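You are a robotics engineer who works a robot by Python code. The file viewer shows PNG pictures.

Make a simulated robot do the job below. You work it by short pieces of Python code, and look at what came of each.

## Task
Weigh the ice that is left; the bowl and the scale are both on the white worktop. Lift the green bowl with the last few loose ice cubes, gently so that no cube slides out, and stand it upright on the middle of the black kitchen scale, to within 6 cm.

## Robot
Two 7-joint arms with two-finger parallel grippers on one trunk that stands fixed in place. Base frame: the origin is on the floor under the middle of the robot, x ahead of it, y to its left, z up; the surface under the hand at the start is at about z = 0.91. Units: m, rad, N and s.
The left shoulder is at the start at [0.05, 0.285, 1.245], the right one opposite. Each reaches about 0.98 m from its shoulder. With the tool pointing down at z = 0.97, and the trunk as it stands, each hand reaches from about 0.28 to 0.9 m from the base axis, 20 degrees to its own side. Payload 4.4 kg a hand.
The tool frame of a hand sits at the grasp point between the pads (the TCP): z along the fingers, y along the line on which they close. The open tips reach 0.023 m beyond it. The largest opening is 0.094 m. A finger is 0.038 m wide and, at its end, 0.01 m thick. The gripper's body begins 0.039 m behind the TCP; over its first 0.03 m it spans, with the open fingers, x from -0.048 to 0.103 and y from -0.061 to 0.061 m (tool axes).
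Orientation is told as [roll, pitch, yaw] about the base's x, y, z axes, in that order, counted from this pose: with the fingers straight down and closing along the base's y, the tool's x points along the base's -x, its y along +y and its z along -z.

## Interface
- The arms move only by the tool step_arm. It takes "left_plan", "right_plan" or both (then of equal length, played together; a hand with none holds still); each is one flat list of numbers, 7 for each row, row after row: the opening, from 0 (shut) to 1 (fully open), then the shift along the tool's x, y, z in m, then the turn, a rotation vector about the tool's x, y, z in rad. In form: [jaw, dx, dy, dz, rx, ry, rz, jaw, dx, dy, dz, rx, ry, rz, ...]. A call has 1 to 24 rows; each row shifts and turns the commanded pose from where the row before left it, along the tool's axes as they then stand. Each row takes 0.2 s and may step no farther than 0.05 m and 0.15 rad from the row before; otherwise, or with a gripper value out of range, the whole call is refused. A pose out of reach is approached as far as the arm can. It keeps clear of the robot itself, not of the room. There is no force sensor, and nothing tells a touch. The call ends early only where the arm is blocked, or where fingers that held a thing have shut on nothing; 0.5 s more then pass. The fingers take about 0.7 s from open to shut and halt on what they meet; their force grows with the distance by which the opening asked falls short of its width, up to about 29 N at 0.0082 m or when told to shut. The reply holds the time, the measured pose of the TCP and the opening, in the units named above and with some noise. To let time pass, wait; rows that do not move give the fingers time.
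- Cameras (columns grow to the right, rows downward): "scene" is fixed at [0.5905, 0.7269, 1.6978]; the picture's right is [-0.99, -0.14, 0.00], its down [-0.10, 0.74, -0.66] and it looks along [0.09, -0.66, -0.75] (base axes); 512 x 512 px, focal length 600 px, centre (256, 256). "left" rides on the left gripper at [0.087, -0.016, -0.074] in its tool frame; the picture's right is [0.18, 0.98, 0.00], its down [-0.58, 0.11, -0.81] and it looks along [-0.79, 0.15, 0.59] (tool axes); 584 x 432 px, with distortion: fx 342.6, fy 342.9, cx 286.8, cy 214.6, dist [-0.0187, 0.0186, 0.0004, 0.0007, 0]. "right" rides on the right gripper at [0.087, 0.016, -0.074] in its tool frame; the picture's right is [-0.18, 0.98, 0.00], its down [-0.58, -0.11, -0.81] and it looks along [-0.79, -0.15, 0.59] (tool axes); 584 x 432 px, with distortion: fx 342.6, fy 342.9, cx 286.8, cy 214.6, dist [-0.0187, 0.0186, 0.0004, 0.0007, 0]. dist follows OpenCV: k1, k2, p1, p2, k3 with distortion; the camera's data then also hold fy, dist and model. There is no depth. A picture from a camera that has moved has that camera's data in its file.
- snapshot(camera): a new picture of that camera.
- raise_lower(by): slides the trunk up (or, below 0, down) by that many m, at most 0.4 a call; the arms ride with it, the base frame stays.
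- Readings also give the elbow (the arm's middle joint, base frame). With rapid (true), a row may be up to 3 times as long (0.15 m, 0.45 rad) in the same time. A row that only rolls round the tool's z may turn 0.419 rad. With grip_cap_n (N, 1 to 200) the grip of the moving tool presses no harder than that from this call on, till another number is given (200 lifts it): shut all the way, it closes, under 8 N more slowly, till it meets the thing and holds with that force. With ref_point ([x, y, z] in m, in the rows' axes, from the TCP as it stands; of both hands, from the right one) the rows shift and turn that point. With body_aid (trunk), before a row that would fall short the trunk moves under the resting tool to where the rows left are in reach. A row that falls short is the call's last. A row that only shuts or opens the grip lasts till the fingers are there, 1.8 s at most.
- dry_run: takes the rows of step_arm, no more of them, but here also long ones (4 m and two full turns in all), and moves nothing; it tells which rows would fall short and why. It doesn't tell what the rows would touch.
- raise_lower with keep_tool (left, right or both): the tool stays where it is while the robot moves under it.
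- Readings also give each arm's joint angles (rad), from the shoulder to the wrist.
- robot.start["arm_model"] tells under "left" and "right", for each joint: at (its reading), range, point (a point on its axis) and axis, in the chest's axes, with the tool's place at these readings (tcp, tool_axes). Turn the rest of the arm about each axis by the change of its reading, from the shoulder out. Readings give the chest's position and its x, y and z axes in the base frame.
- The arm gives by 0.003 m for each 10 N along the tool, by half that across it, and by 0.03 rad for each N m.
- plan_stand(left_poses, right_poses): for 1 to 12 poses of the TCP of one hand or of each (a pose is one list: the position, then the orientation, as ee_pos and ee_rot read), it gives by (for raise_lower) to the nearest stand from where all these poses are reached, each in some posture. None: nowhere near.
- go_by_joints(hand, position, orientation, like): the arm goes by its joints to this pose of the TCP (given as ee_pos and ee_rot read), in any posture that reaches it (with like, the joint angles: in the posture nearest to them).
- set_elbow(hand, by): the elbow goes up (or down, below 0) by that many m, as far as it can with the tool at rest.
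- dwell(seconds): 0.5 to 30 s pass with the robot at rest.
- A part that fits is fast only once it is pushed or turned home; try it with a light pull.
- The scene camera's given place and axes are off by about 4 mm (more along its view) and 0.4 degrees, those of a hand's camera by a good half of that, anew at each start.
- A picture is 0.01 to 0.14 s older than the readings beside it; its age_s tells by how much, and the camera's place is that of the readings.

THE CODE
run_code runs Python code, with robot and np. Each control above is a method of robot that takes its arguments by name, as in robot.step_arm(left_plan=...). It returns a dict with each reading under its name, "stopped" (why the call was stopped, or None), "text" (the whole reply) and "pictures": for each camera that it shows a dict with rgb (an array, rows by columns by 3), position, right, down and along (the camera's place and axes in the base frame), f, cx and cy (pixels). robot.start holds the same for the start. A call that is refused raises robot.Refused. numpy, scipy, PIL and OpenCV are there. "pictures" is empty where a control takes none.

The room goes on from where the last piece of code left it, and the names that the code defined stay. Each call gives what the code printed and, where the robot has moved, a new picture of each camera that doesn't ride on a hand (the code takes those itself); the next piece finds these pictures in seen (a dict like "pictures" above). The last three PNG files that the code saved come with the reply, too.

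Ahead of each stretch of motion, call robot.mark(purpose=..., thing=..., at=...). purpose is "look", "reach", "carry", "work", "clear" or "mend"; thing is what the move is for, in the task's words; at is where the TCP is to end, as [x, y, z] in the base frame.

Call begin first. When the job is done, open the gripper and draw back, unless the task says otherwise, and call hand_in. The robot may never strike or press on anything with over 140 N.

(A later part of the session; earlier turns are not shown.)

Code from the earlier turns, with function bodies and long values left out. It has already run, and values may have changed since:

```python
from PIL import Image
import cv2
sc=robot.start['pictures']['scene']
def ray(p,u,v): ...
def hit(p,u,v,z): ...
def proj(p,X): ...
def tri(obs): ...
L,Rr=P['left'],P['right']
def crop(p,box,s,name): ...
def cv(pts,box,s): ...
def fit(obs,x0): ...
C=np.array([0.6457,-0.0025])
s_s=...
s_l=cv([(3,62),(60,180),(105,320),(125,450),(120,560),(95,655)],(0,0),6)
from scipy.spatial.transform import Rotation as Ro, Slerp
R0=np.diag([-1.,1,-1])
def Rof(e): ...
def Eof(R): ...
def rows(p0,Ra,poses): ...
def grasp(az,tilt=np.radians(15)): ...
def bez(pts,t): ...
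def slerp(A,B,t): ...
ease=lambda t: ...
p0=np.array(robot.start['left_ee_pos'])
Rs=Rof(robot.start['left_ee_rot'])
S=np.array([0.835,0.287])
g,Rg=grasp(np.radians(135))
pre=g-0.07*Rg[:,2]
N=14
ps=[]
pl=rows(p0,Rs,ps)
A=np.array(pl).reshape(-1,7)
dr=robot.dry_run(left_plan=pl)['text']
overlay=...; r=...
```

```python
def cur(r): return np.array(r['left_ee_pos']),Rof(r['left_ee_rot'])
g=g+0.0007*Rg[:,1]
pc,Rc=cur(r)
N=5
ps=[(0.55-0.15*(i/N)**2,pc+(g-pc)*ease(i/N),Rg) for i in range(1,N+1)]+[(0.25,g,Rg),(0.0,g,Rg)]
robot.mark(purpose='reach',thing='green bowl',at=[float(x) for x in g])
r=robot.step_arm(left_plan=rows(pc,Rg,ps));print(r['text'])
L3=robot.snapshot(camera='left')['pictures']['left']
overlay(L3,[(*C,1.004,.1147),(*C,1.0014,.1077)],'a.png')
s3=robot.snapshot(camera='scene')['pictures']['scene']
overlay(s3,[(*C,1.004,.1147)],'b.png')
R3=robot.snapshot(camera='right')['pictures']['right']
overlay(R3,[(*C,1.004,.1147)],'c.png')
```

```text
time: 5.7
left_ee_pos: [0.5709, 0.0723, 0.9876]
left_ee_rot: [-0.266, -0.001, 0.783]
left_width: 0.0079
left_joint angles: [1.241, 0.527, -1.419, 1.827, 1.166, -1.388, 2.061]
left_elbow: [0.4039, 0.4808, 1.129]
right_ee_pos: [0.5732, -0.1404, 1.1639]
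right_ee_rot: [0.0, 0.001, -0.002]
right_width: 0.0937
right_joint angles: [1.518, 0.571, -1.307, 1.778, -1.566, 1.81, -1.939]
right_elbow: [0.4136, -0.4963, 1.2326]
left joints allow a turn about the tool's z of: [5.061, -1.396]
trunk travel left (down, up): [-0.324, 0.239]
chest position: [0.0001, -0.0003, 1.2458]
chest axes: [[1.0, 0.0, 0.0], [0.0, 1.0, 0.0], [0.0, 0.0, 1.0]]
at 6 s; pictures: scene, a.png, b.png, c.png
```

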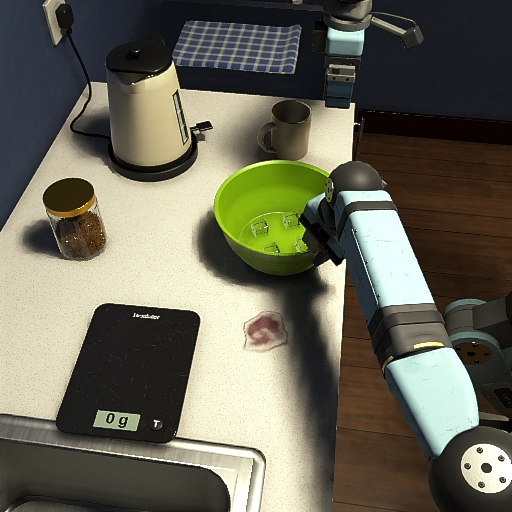

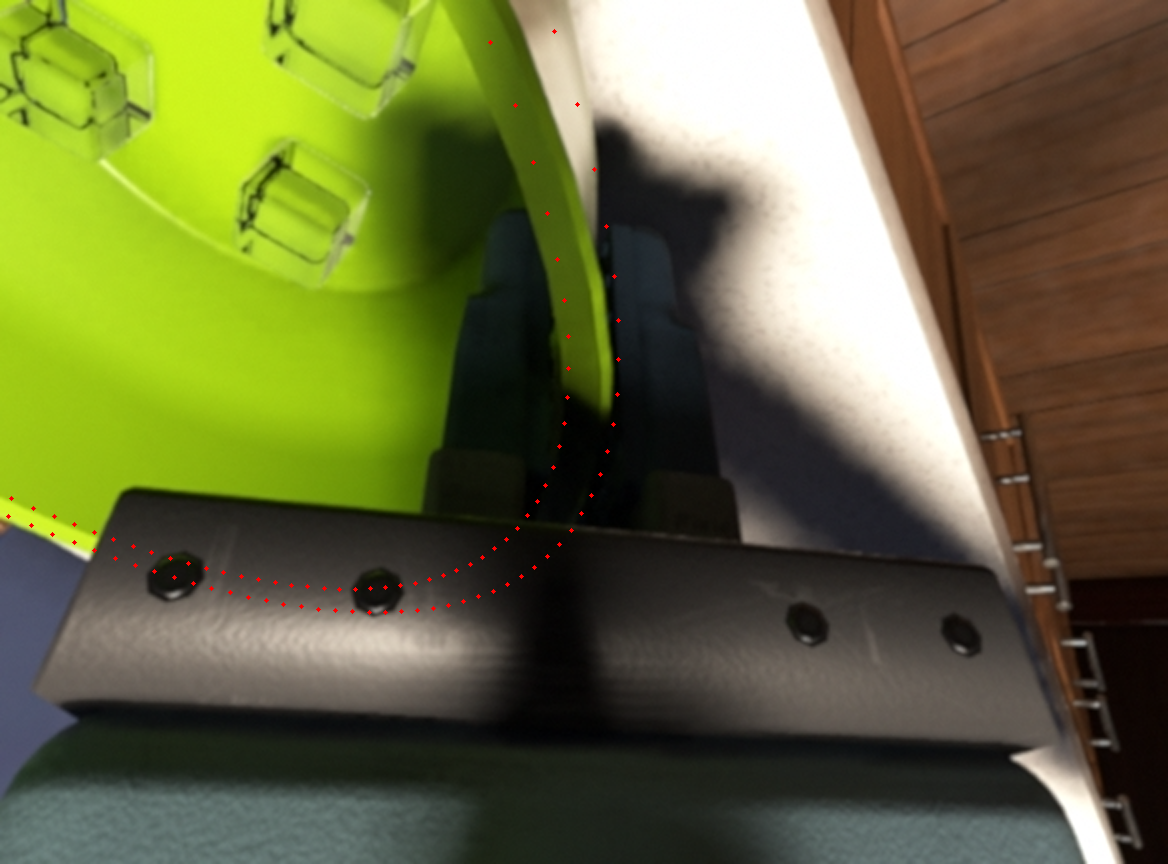

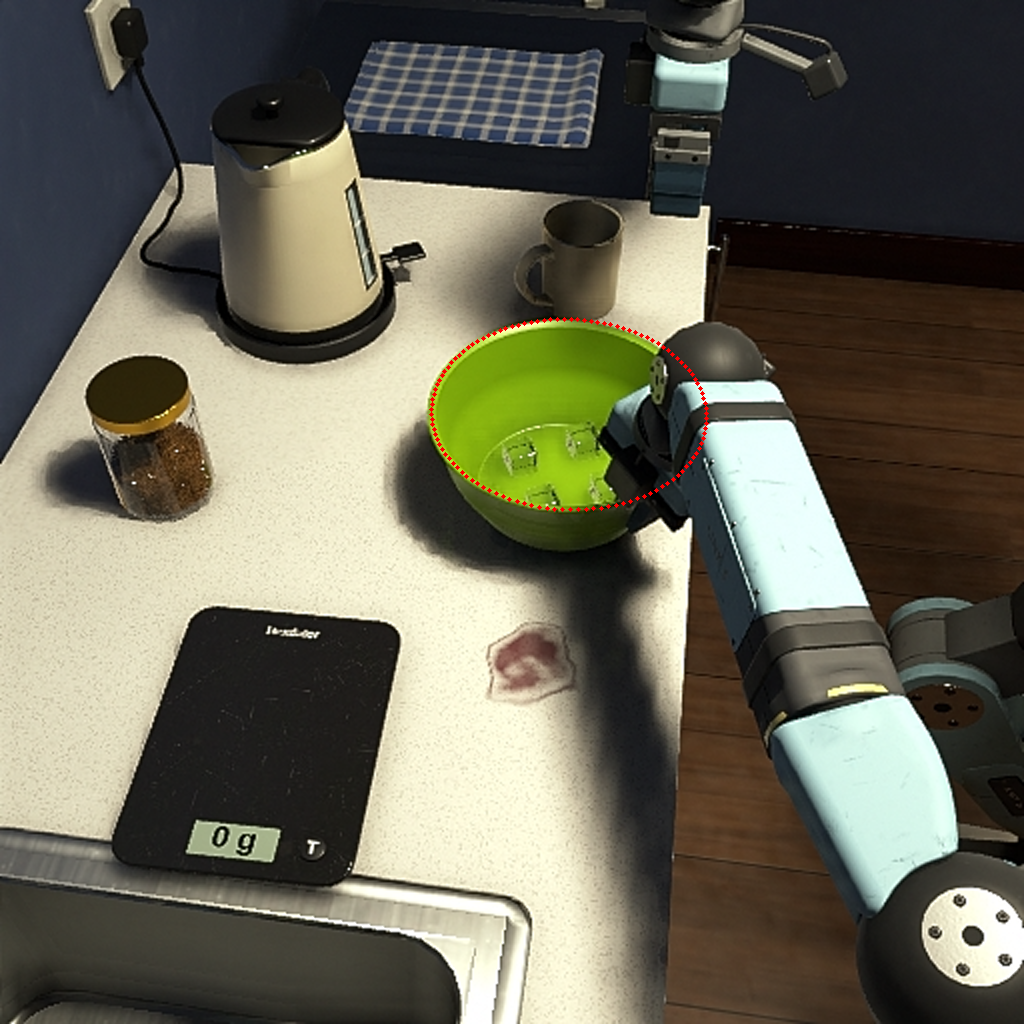

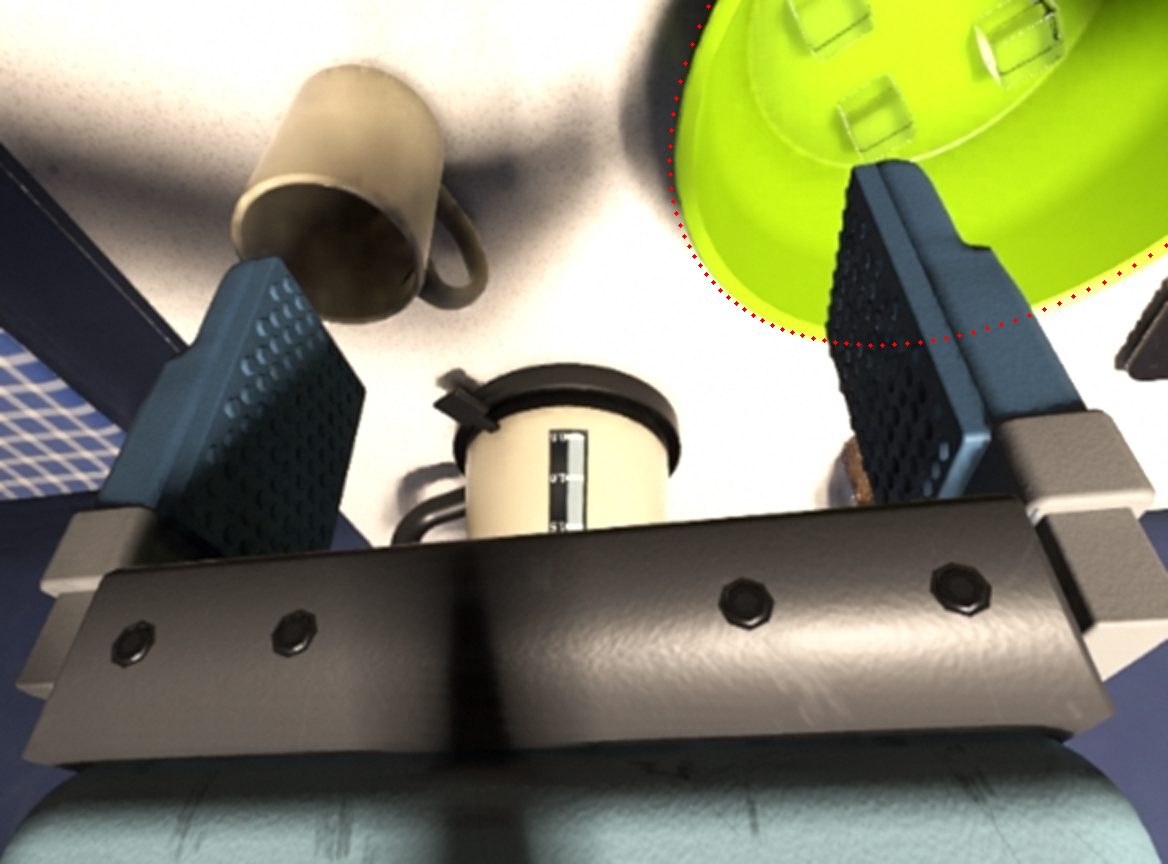

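```python
C1=C+np.array([0.002,0.002])
D=np.array([*(S-C1),0.0205])
robot.mark(purpose='carry',thing='green bowl',at=[float(x) for x in g+D])
N=7
top=g+np.array([0.008,0.012,0.065])
ps=[(0,bez([g,g+[0,0,.05],top],ease(i/N)),Rg) for i in range(1,N+1)]
r=robot.step_arm(left_plan=rows(g,Rg,ps));print(r['text'])
L4=robot.snapshot(camera='left')['pictures']['left']
dd=top-g
cs=[(*(C1+dd[:2]),1.004+dd[2],.1147)]
overlay(L4,cs,'a.png')
s4=robot.snapshot(camera='scene')['pictures']['scene']
overlay(s4,cs,'b.png')
R4=robot.snapshot(camera='right')['pictures']['right']
overlay(R4,cs,'c.png')
```

```text
time: 7.4
left_ee_pos: [0.5782, 0.0855, 1.0524]
left_ee_rot: [-0.26, 0.002, 0.782]
left_width: 0.0078
left_joint angles: [1.312, 0.545, -1.347, 1.841, 1.26, -1.48, 2.04]
left_elbow: [0.4083, 0.4863, 1.1537]
right_ee_pos: [0.5734, -0.1404, 1.1638]
right_ee_rot: [0.0, 0.001, -0.002]
right_width: 0.0937
right_joint angles: [1.518, 0.571, -1.307, 1.778, -1.566, 1.81, -1.939]
right_elbow: [0.4134, -0.4979, 1.2333]
left joints allow a turn about the tool's z of: [5.061, -1.222]
trunk travel left (down, up): [-0.324, 0.239]
chest position: [0.0003, -0.0003, 1.2458]
chest axes: [[1.0, 0.0, -0.0003], [0.0, 1.0, 0.0], [0.0003, 0.0, 1.0]]
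at 7 s; pictures: scene, a.png, b.png, c.png
```

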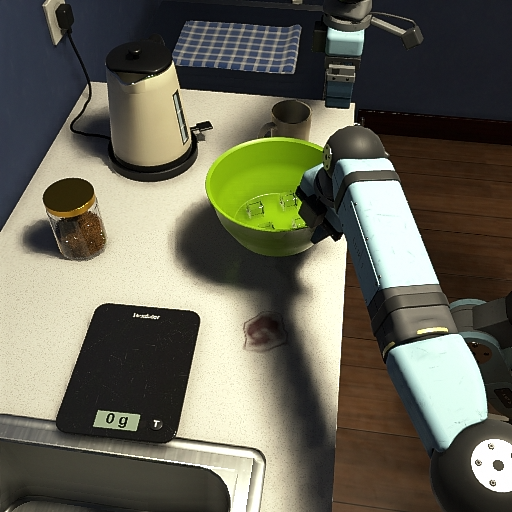

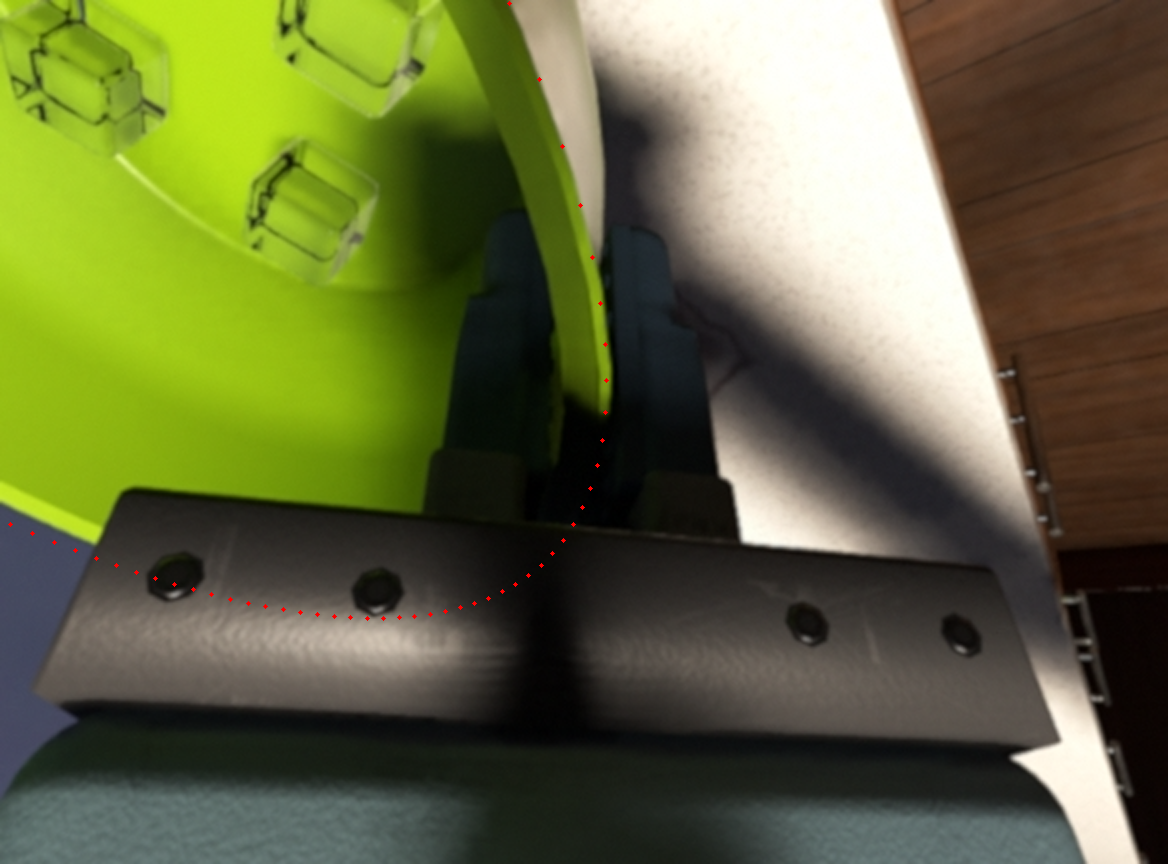

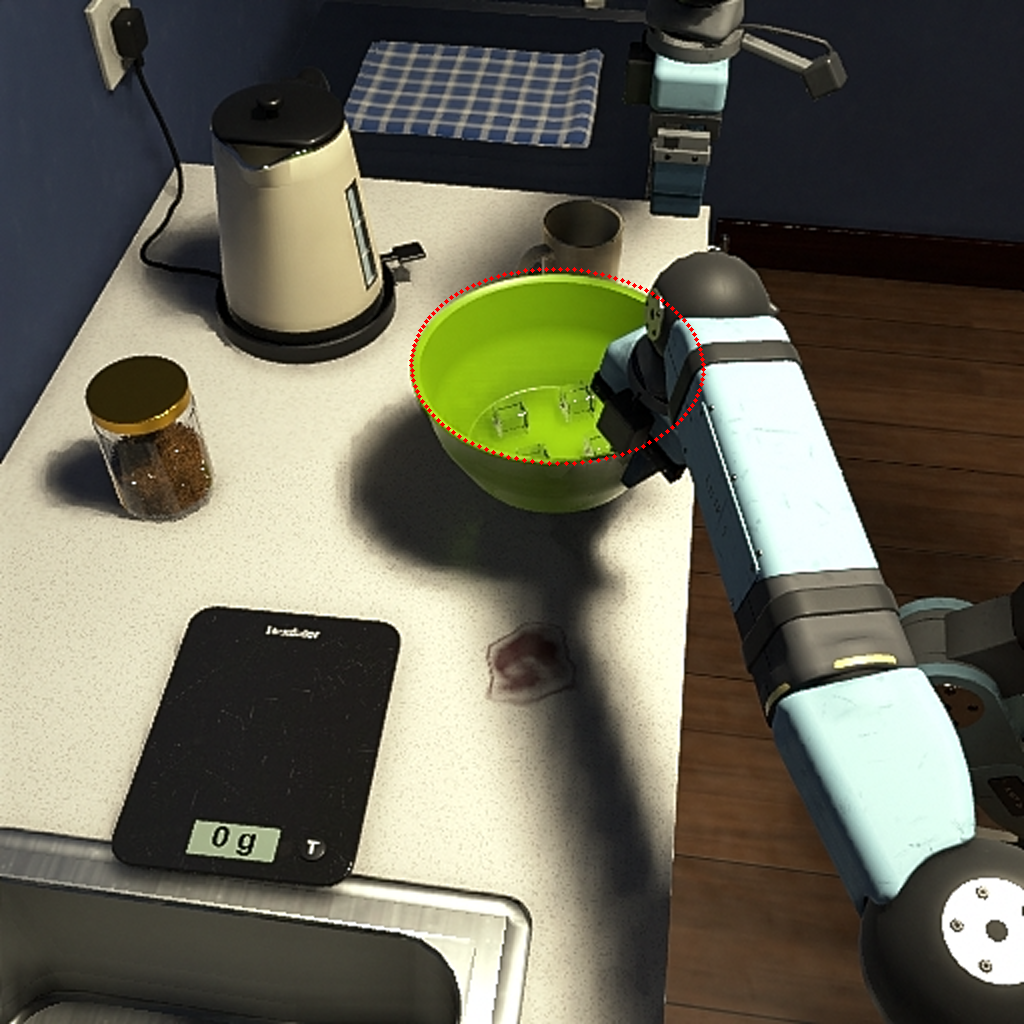

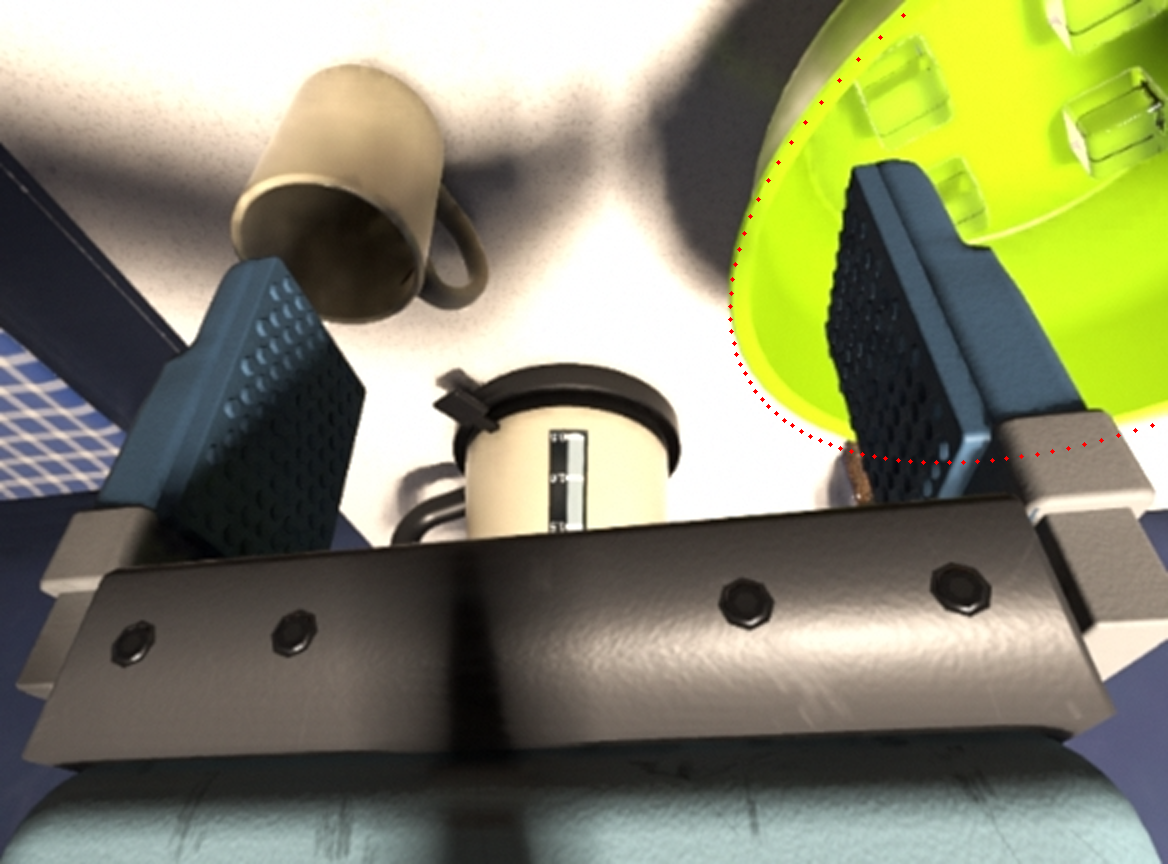

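```python
end=g+D
ov=end+np.array([0,0,0.05])
N=22
ps=[(0,bez([top,top+(ov-top)*0.45+[0,0,.012],ov+[0,0,.006],ov,end],ease(i/N)),Rg) for i in range(1,N+1)]
print(np.array([p[1]-end for p in ps]))
pl=rows(top,Rg,ps)
dr=robot.dry_run(left_plan=pl)['text'];print(dr)
if 'every row is in reach' in dr:
    robot.mark(purpose='carry',thing='green bowl',at=[float(x) for x in end])
    r=robot.step_arm(left_plan=pl);print(end,r['text'])
    cs=[(*S,1.004+D[2],.1147)]
    L5=robot.snapshot(camera='left')['pictures']['left'];overlay(L5,cs,'a.png')
    s5=robot.snapshot(camera='scene')['pictures']['scene'];overlay(s5,cs,'b.png')
```

```text
[[-0.1777 -0.273   0.0448]
 [-0.1727 -0.2654  0.0456]
 [-0.1645 -0.2528  0.0469]
 [-0.1532 -0.2354  0.0485]
 [-0.1391 -0.2137  0.0501]
 [-0.1226 -0.1884  0.0516]
 [-0.1045 -0.1606  0.0528]
 [-0.0858 -0.1319  0.0535]
 [-0.0675 -0.1038  0.0535]
 [-0.0506 -0.0777  0.0528]
 [-0.0359 -0.0551  0.051 ]
 [-0.0238 -0.0366  0.0483]
 [-0.0147 -0.0226  0.0444]
 [-0.0083 -0.0127  0.0396]
 [-0.0042 -0.0064  0.0338]
 [-0.0018 -0.0028  0.0274]
 [-0.0007 -0.001   0.0208]
 [-0.0002 -0.0003  0.0143]
 [-0.     -0.0001  0.0085]
 [-0.     -0.      0.0039]
 [-0.     -0.      0.001 ]
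 [ 0.      0.      0.    ]]
every row is in reach
[0.7575 0.3605 1.0069] time: 12.0
left_ee_pos: [0.758, 0.3608, 1.0086]
left_ee_rot: [-0.274, -0.004, 0.784]
left_width: 0.0078
left_joint angles: [1.285, 0.742, -1.276, 1.246, 1.424, -1.333, 1.244]
left_elbow: [0.3636, 0.5562, 1.1599]
right_ee_pos: [0.5732, -0.1404, 1.1639]
right_ee_rot: [0.0, 0.001, -0.002]
right_width: 0.0937
right_joint angles: [1.518, 0.571, -1.307, 1.777, -1.566, 1.81, -1.939]
right_elbow: [0.4176, -0.4986, 1.2306]
left joints allow a turn about the tool's z of: [4.189, -1.745]
trunk travel left (down, up): [-0.324, 0.239]
chest position: [-0.0009, 0.0004, 1.2453]
chest axes: [[1.0, 0.0, 0.0], [0.0, 1.0, 0.0], [0.0, 0.0, 1.0]]
at 12 s; pictures: scene, a.png, b.png
```

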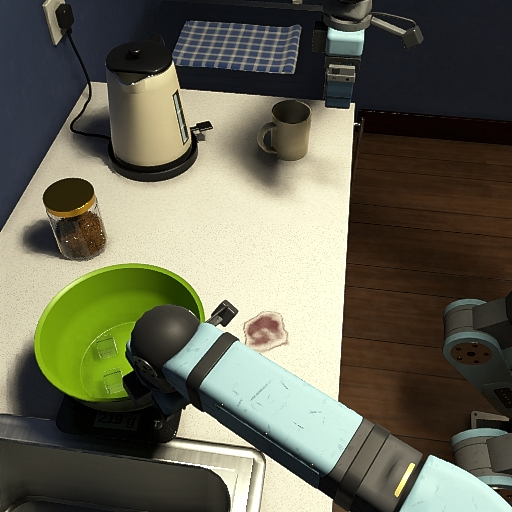

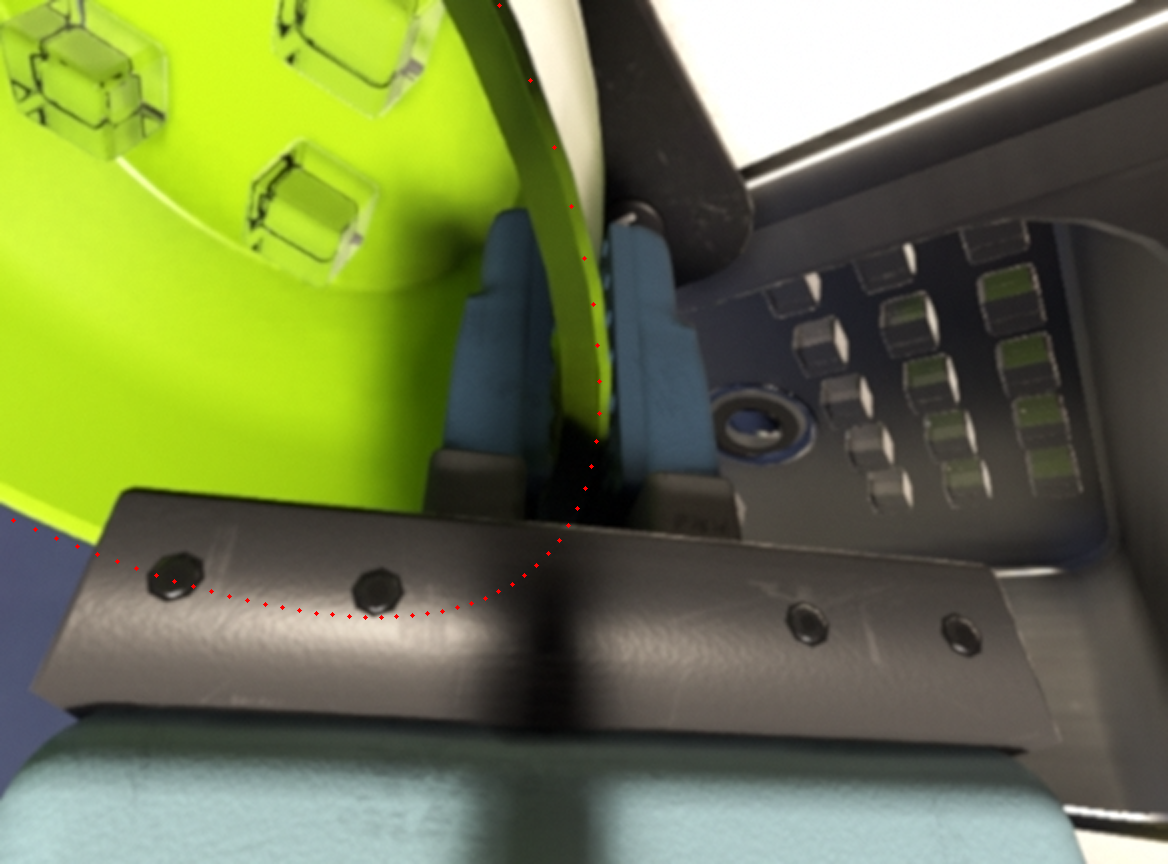

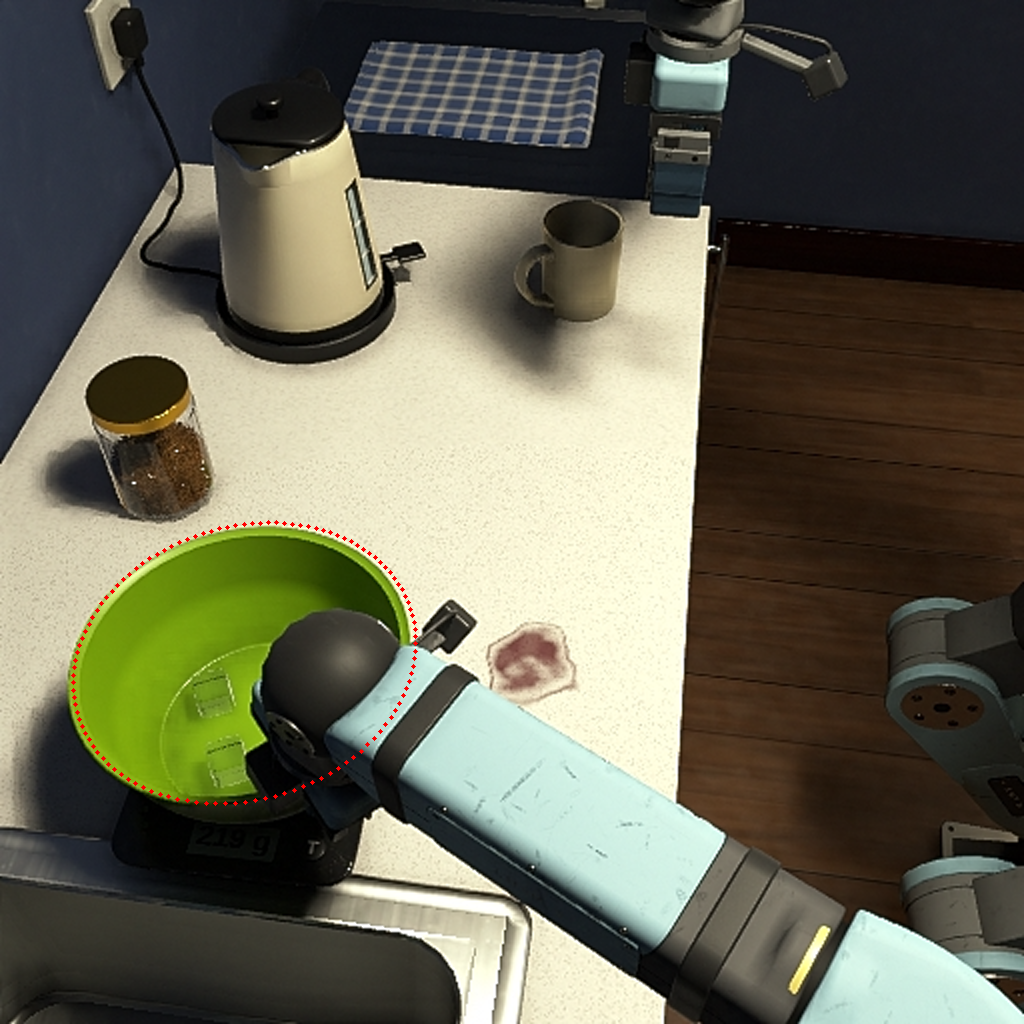

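```python
fin=end+np.array([-0.14,0.035,0.15])
N=9
ps=[(0.18,end,Rg),(0.5,end,Rg)]+[(min(1,0.5+0.5*i/5),bez([end,end-0.11*Rg[:,2],end-0.15*Rg[:,2],fin],ease(i/N)),Rg) for i in range(1,N+1)]
pl=rows(end,Rg,ps);A=np.array(pl).reshape(-1,7);print(np.linalg.norm(A[:,1:4],axis=1))
dr=robot.dry_run(left_plan=pl)['text'];print(dr)
if 'every row is in reach' in dr:
    robot.mark(purpose='clear',thing='green bowl',at=[float(x) for x in fin])
    r=robot.step_arm(left_plan=pl);print(r['text'])
    L6=robot.snapshot(camera='left')['pictures']['left'];overlay(L6,cs,'a.png')
    s6=robot.snapshot(camera='scene')['pictures']['scene'];overlay(s6,cs,'b.png')
    im=(255*(s6['rgb'][250:460,20:230]/255.)**0.55).astype(np.uint8)
    Image.fromarray(im).resize((1050,1050),Image.BICUBIC).save('c.png')
```

```text
[0.     0.     0.0098 0.0261 0.0345 0.0348 0.0318 0.0317 0.0322 0.0257
 0.0099]
every row is in reach
time: 15.2
left_ee_pos: [0.6182, 0.3964, 1.1551]
left_ee_rot: [-0.265, -0.002, 0.786]
left_width: 0.0939
left_joint angles: [1.405, 1.07, -1.194, 1.737, 1.564, -1.548, 1.436]
left_elbow: [0.2655, 0.6444, 1.2184]
right_ee_pos: [0.5731, -0.1403, 1.1638]
right_ee_rot: [0.0, 0.001, -0.002]
right_width: 0.0937
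right_joint angles: [1.517, 0.571, -1.307, 1.778, -1.567, 1.81, -1.939]
right_elbow: [0.412, -0.495, 1.2333]
left joints allow a turn about the tool's z of: [4.363, -1.571]
trunk travel left (down, up): [-0.324, 0.239]
chest position: [0.0002, 0.0001, 1.2465]
chest axes: [[1.0, 0.0, 0.0], [0.0, 1.0, -0.0001], [0.0, 0.0001, 1.0]]
at 15 s; pictures: scene, a.png, b.png, c.png
```

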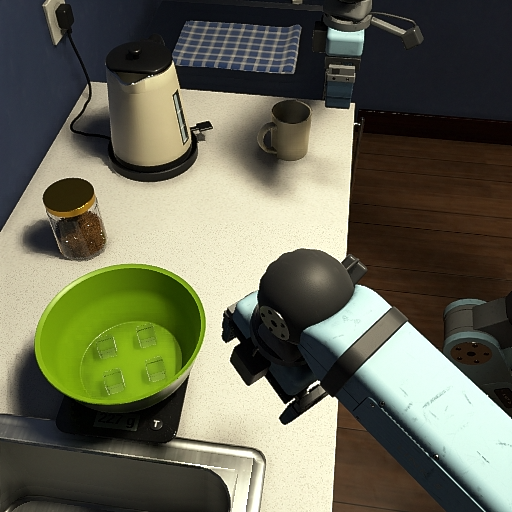

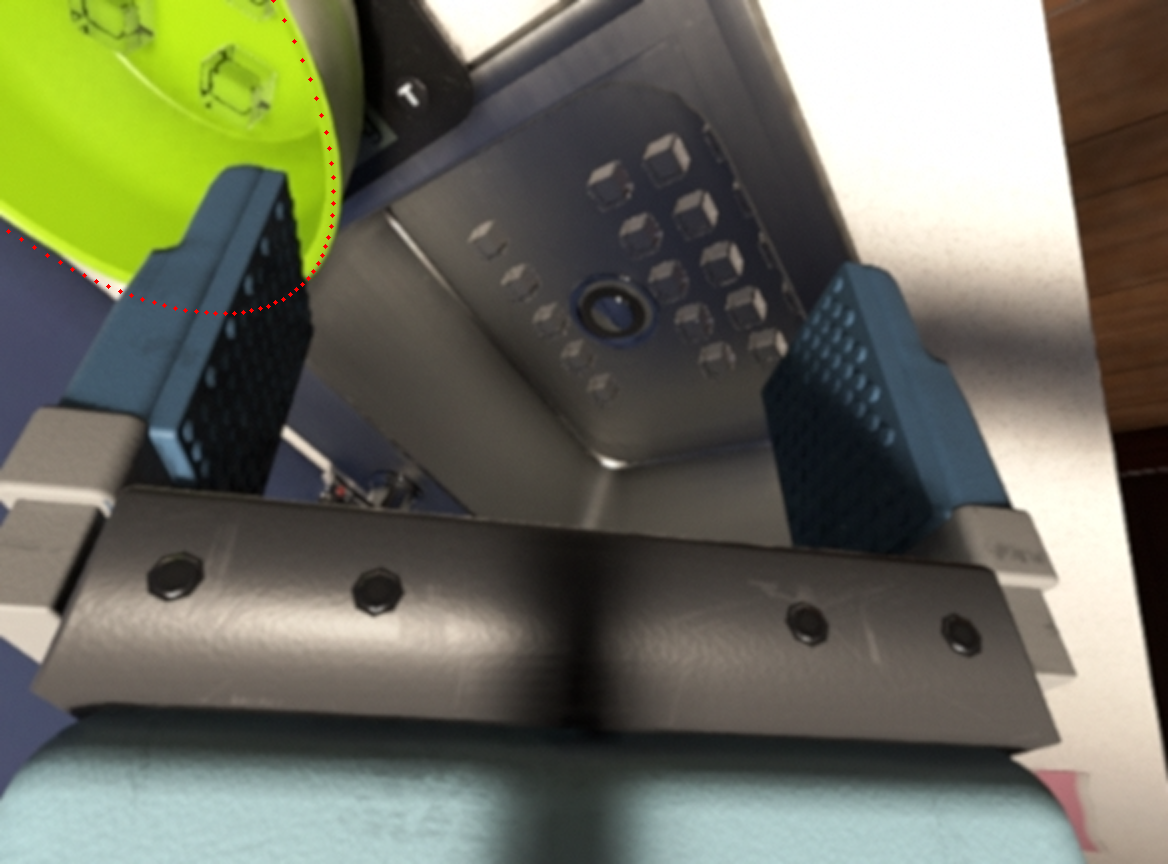

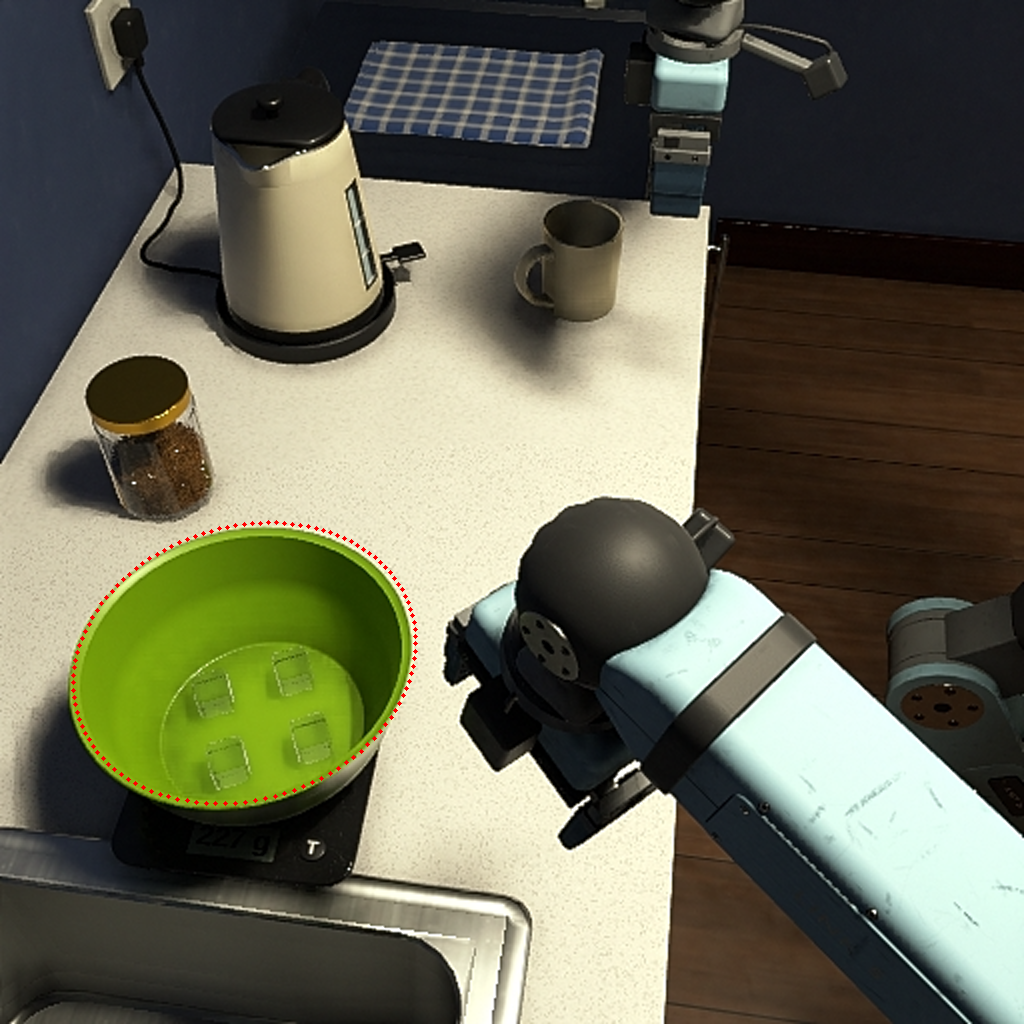

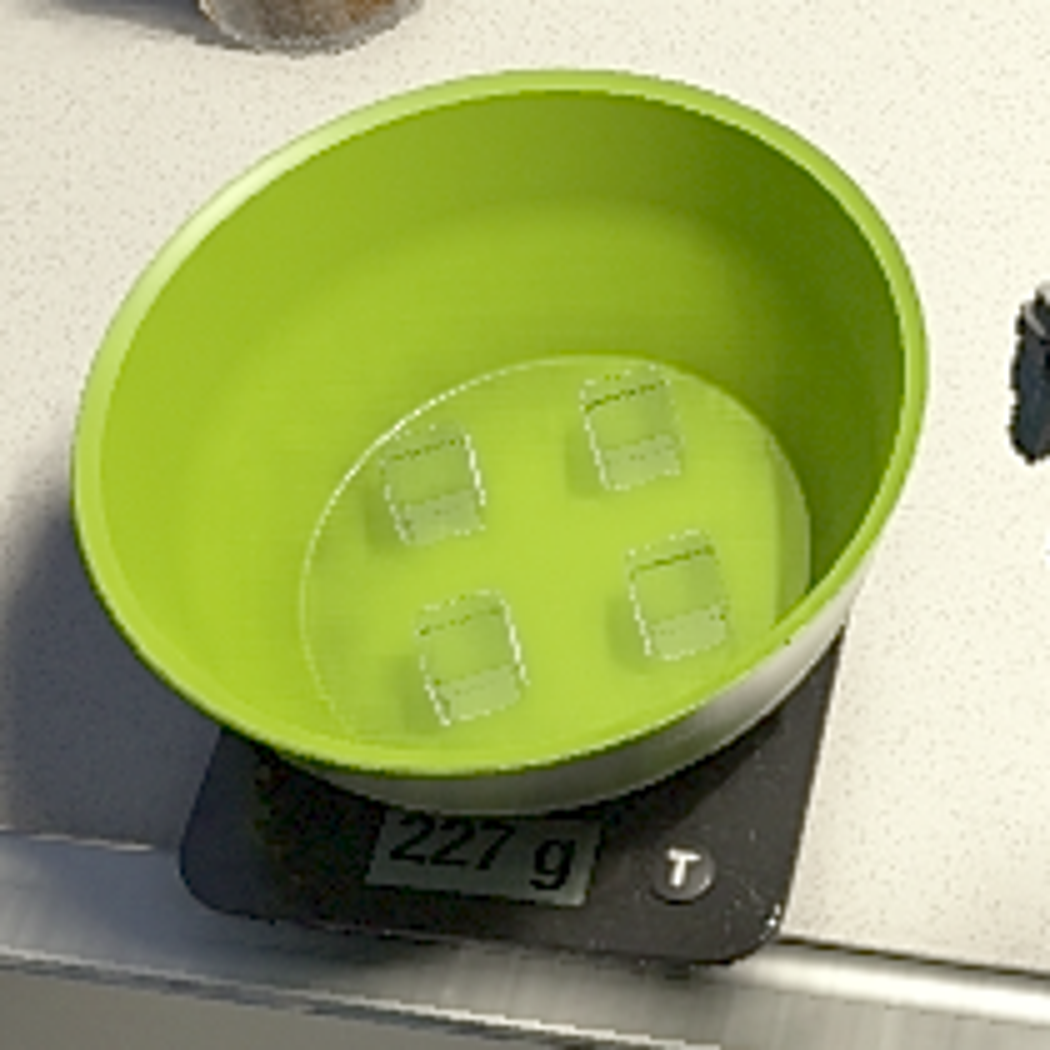

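Request:
hand_in()

```text
Handed in.
```

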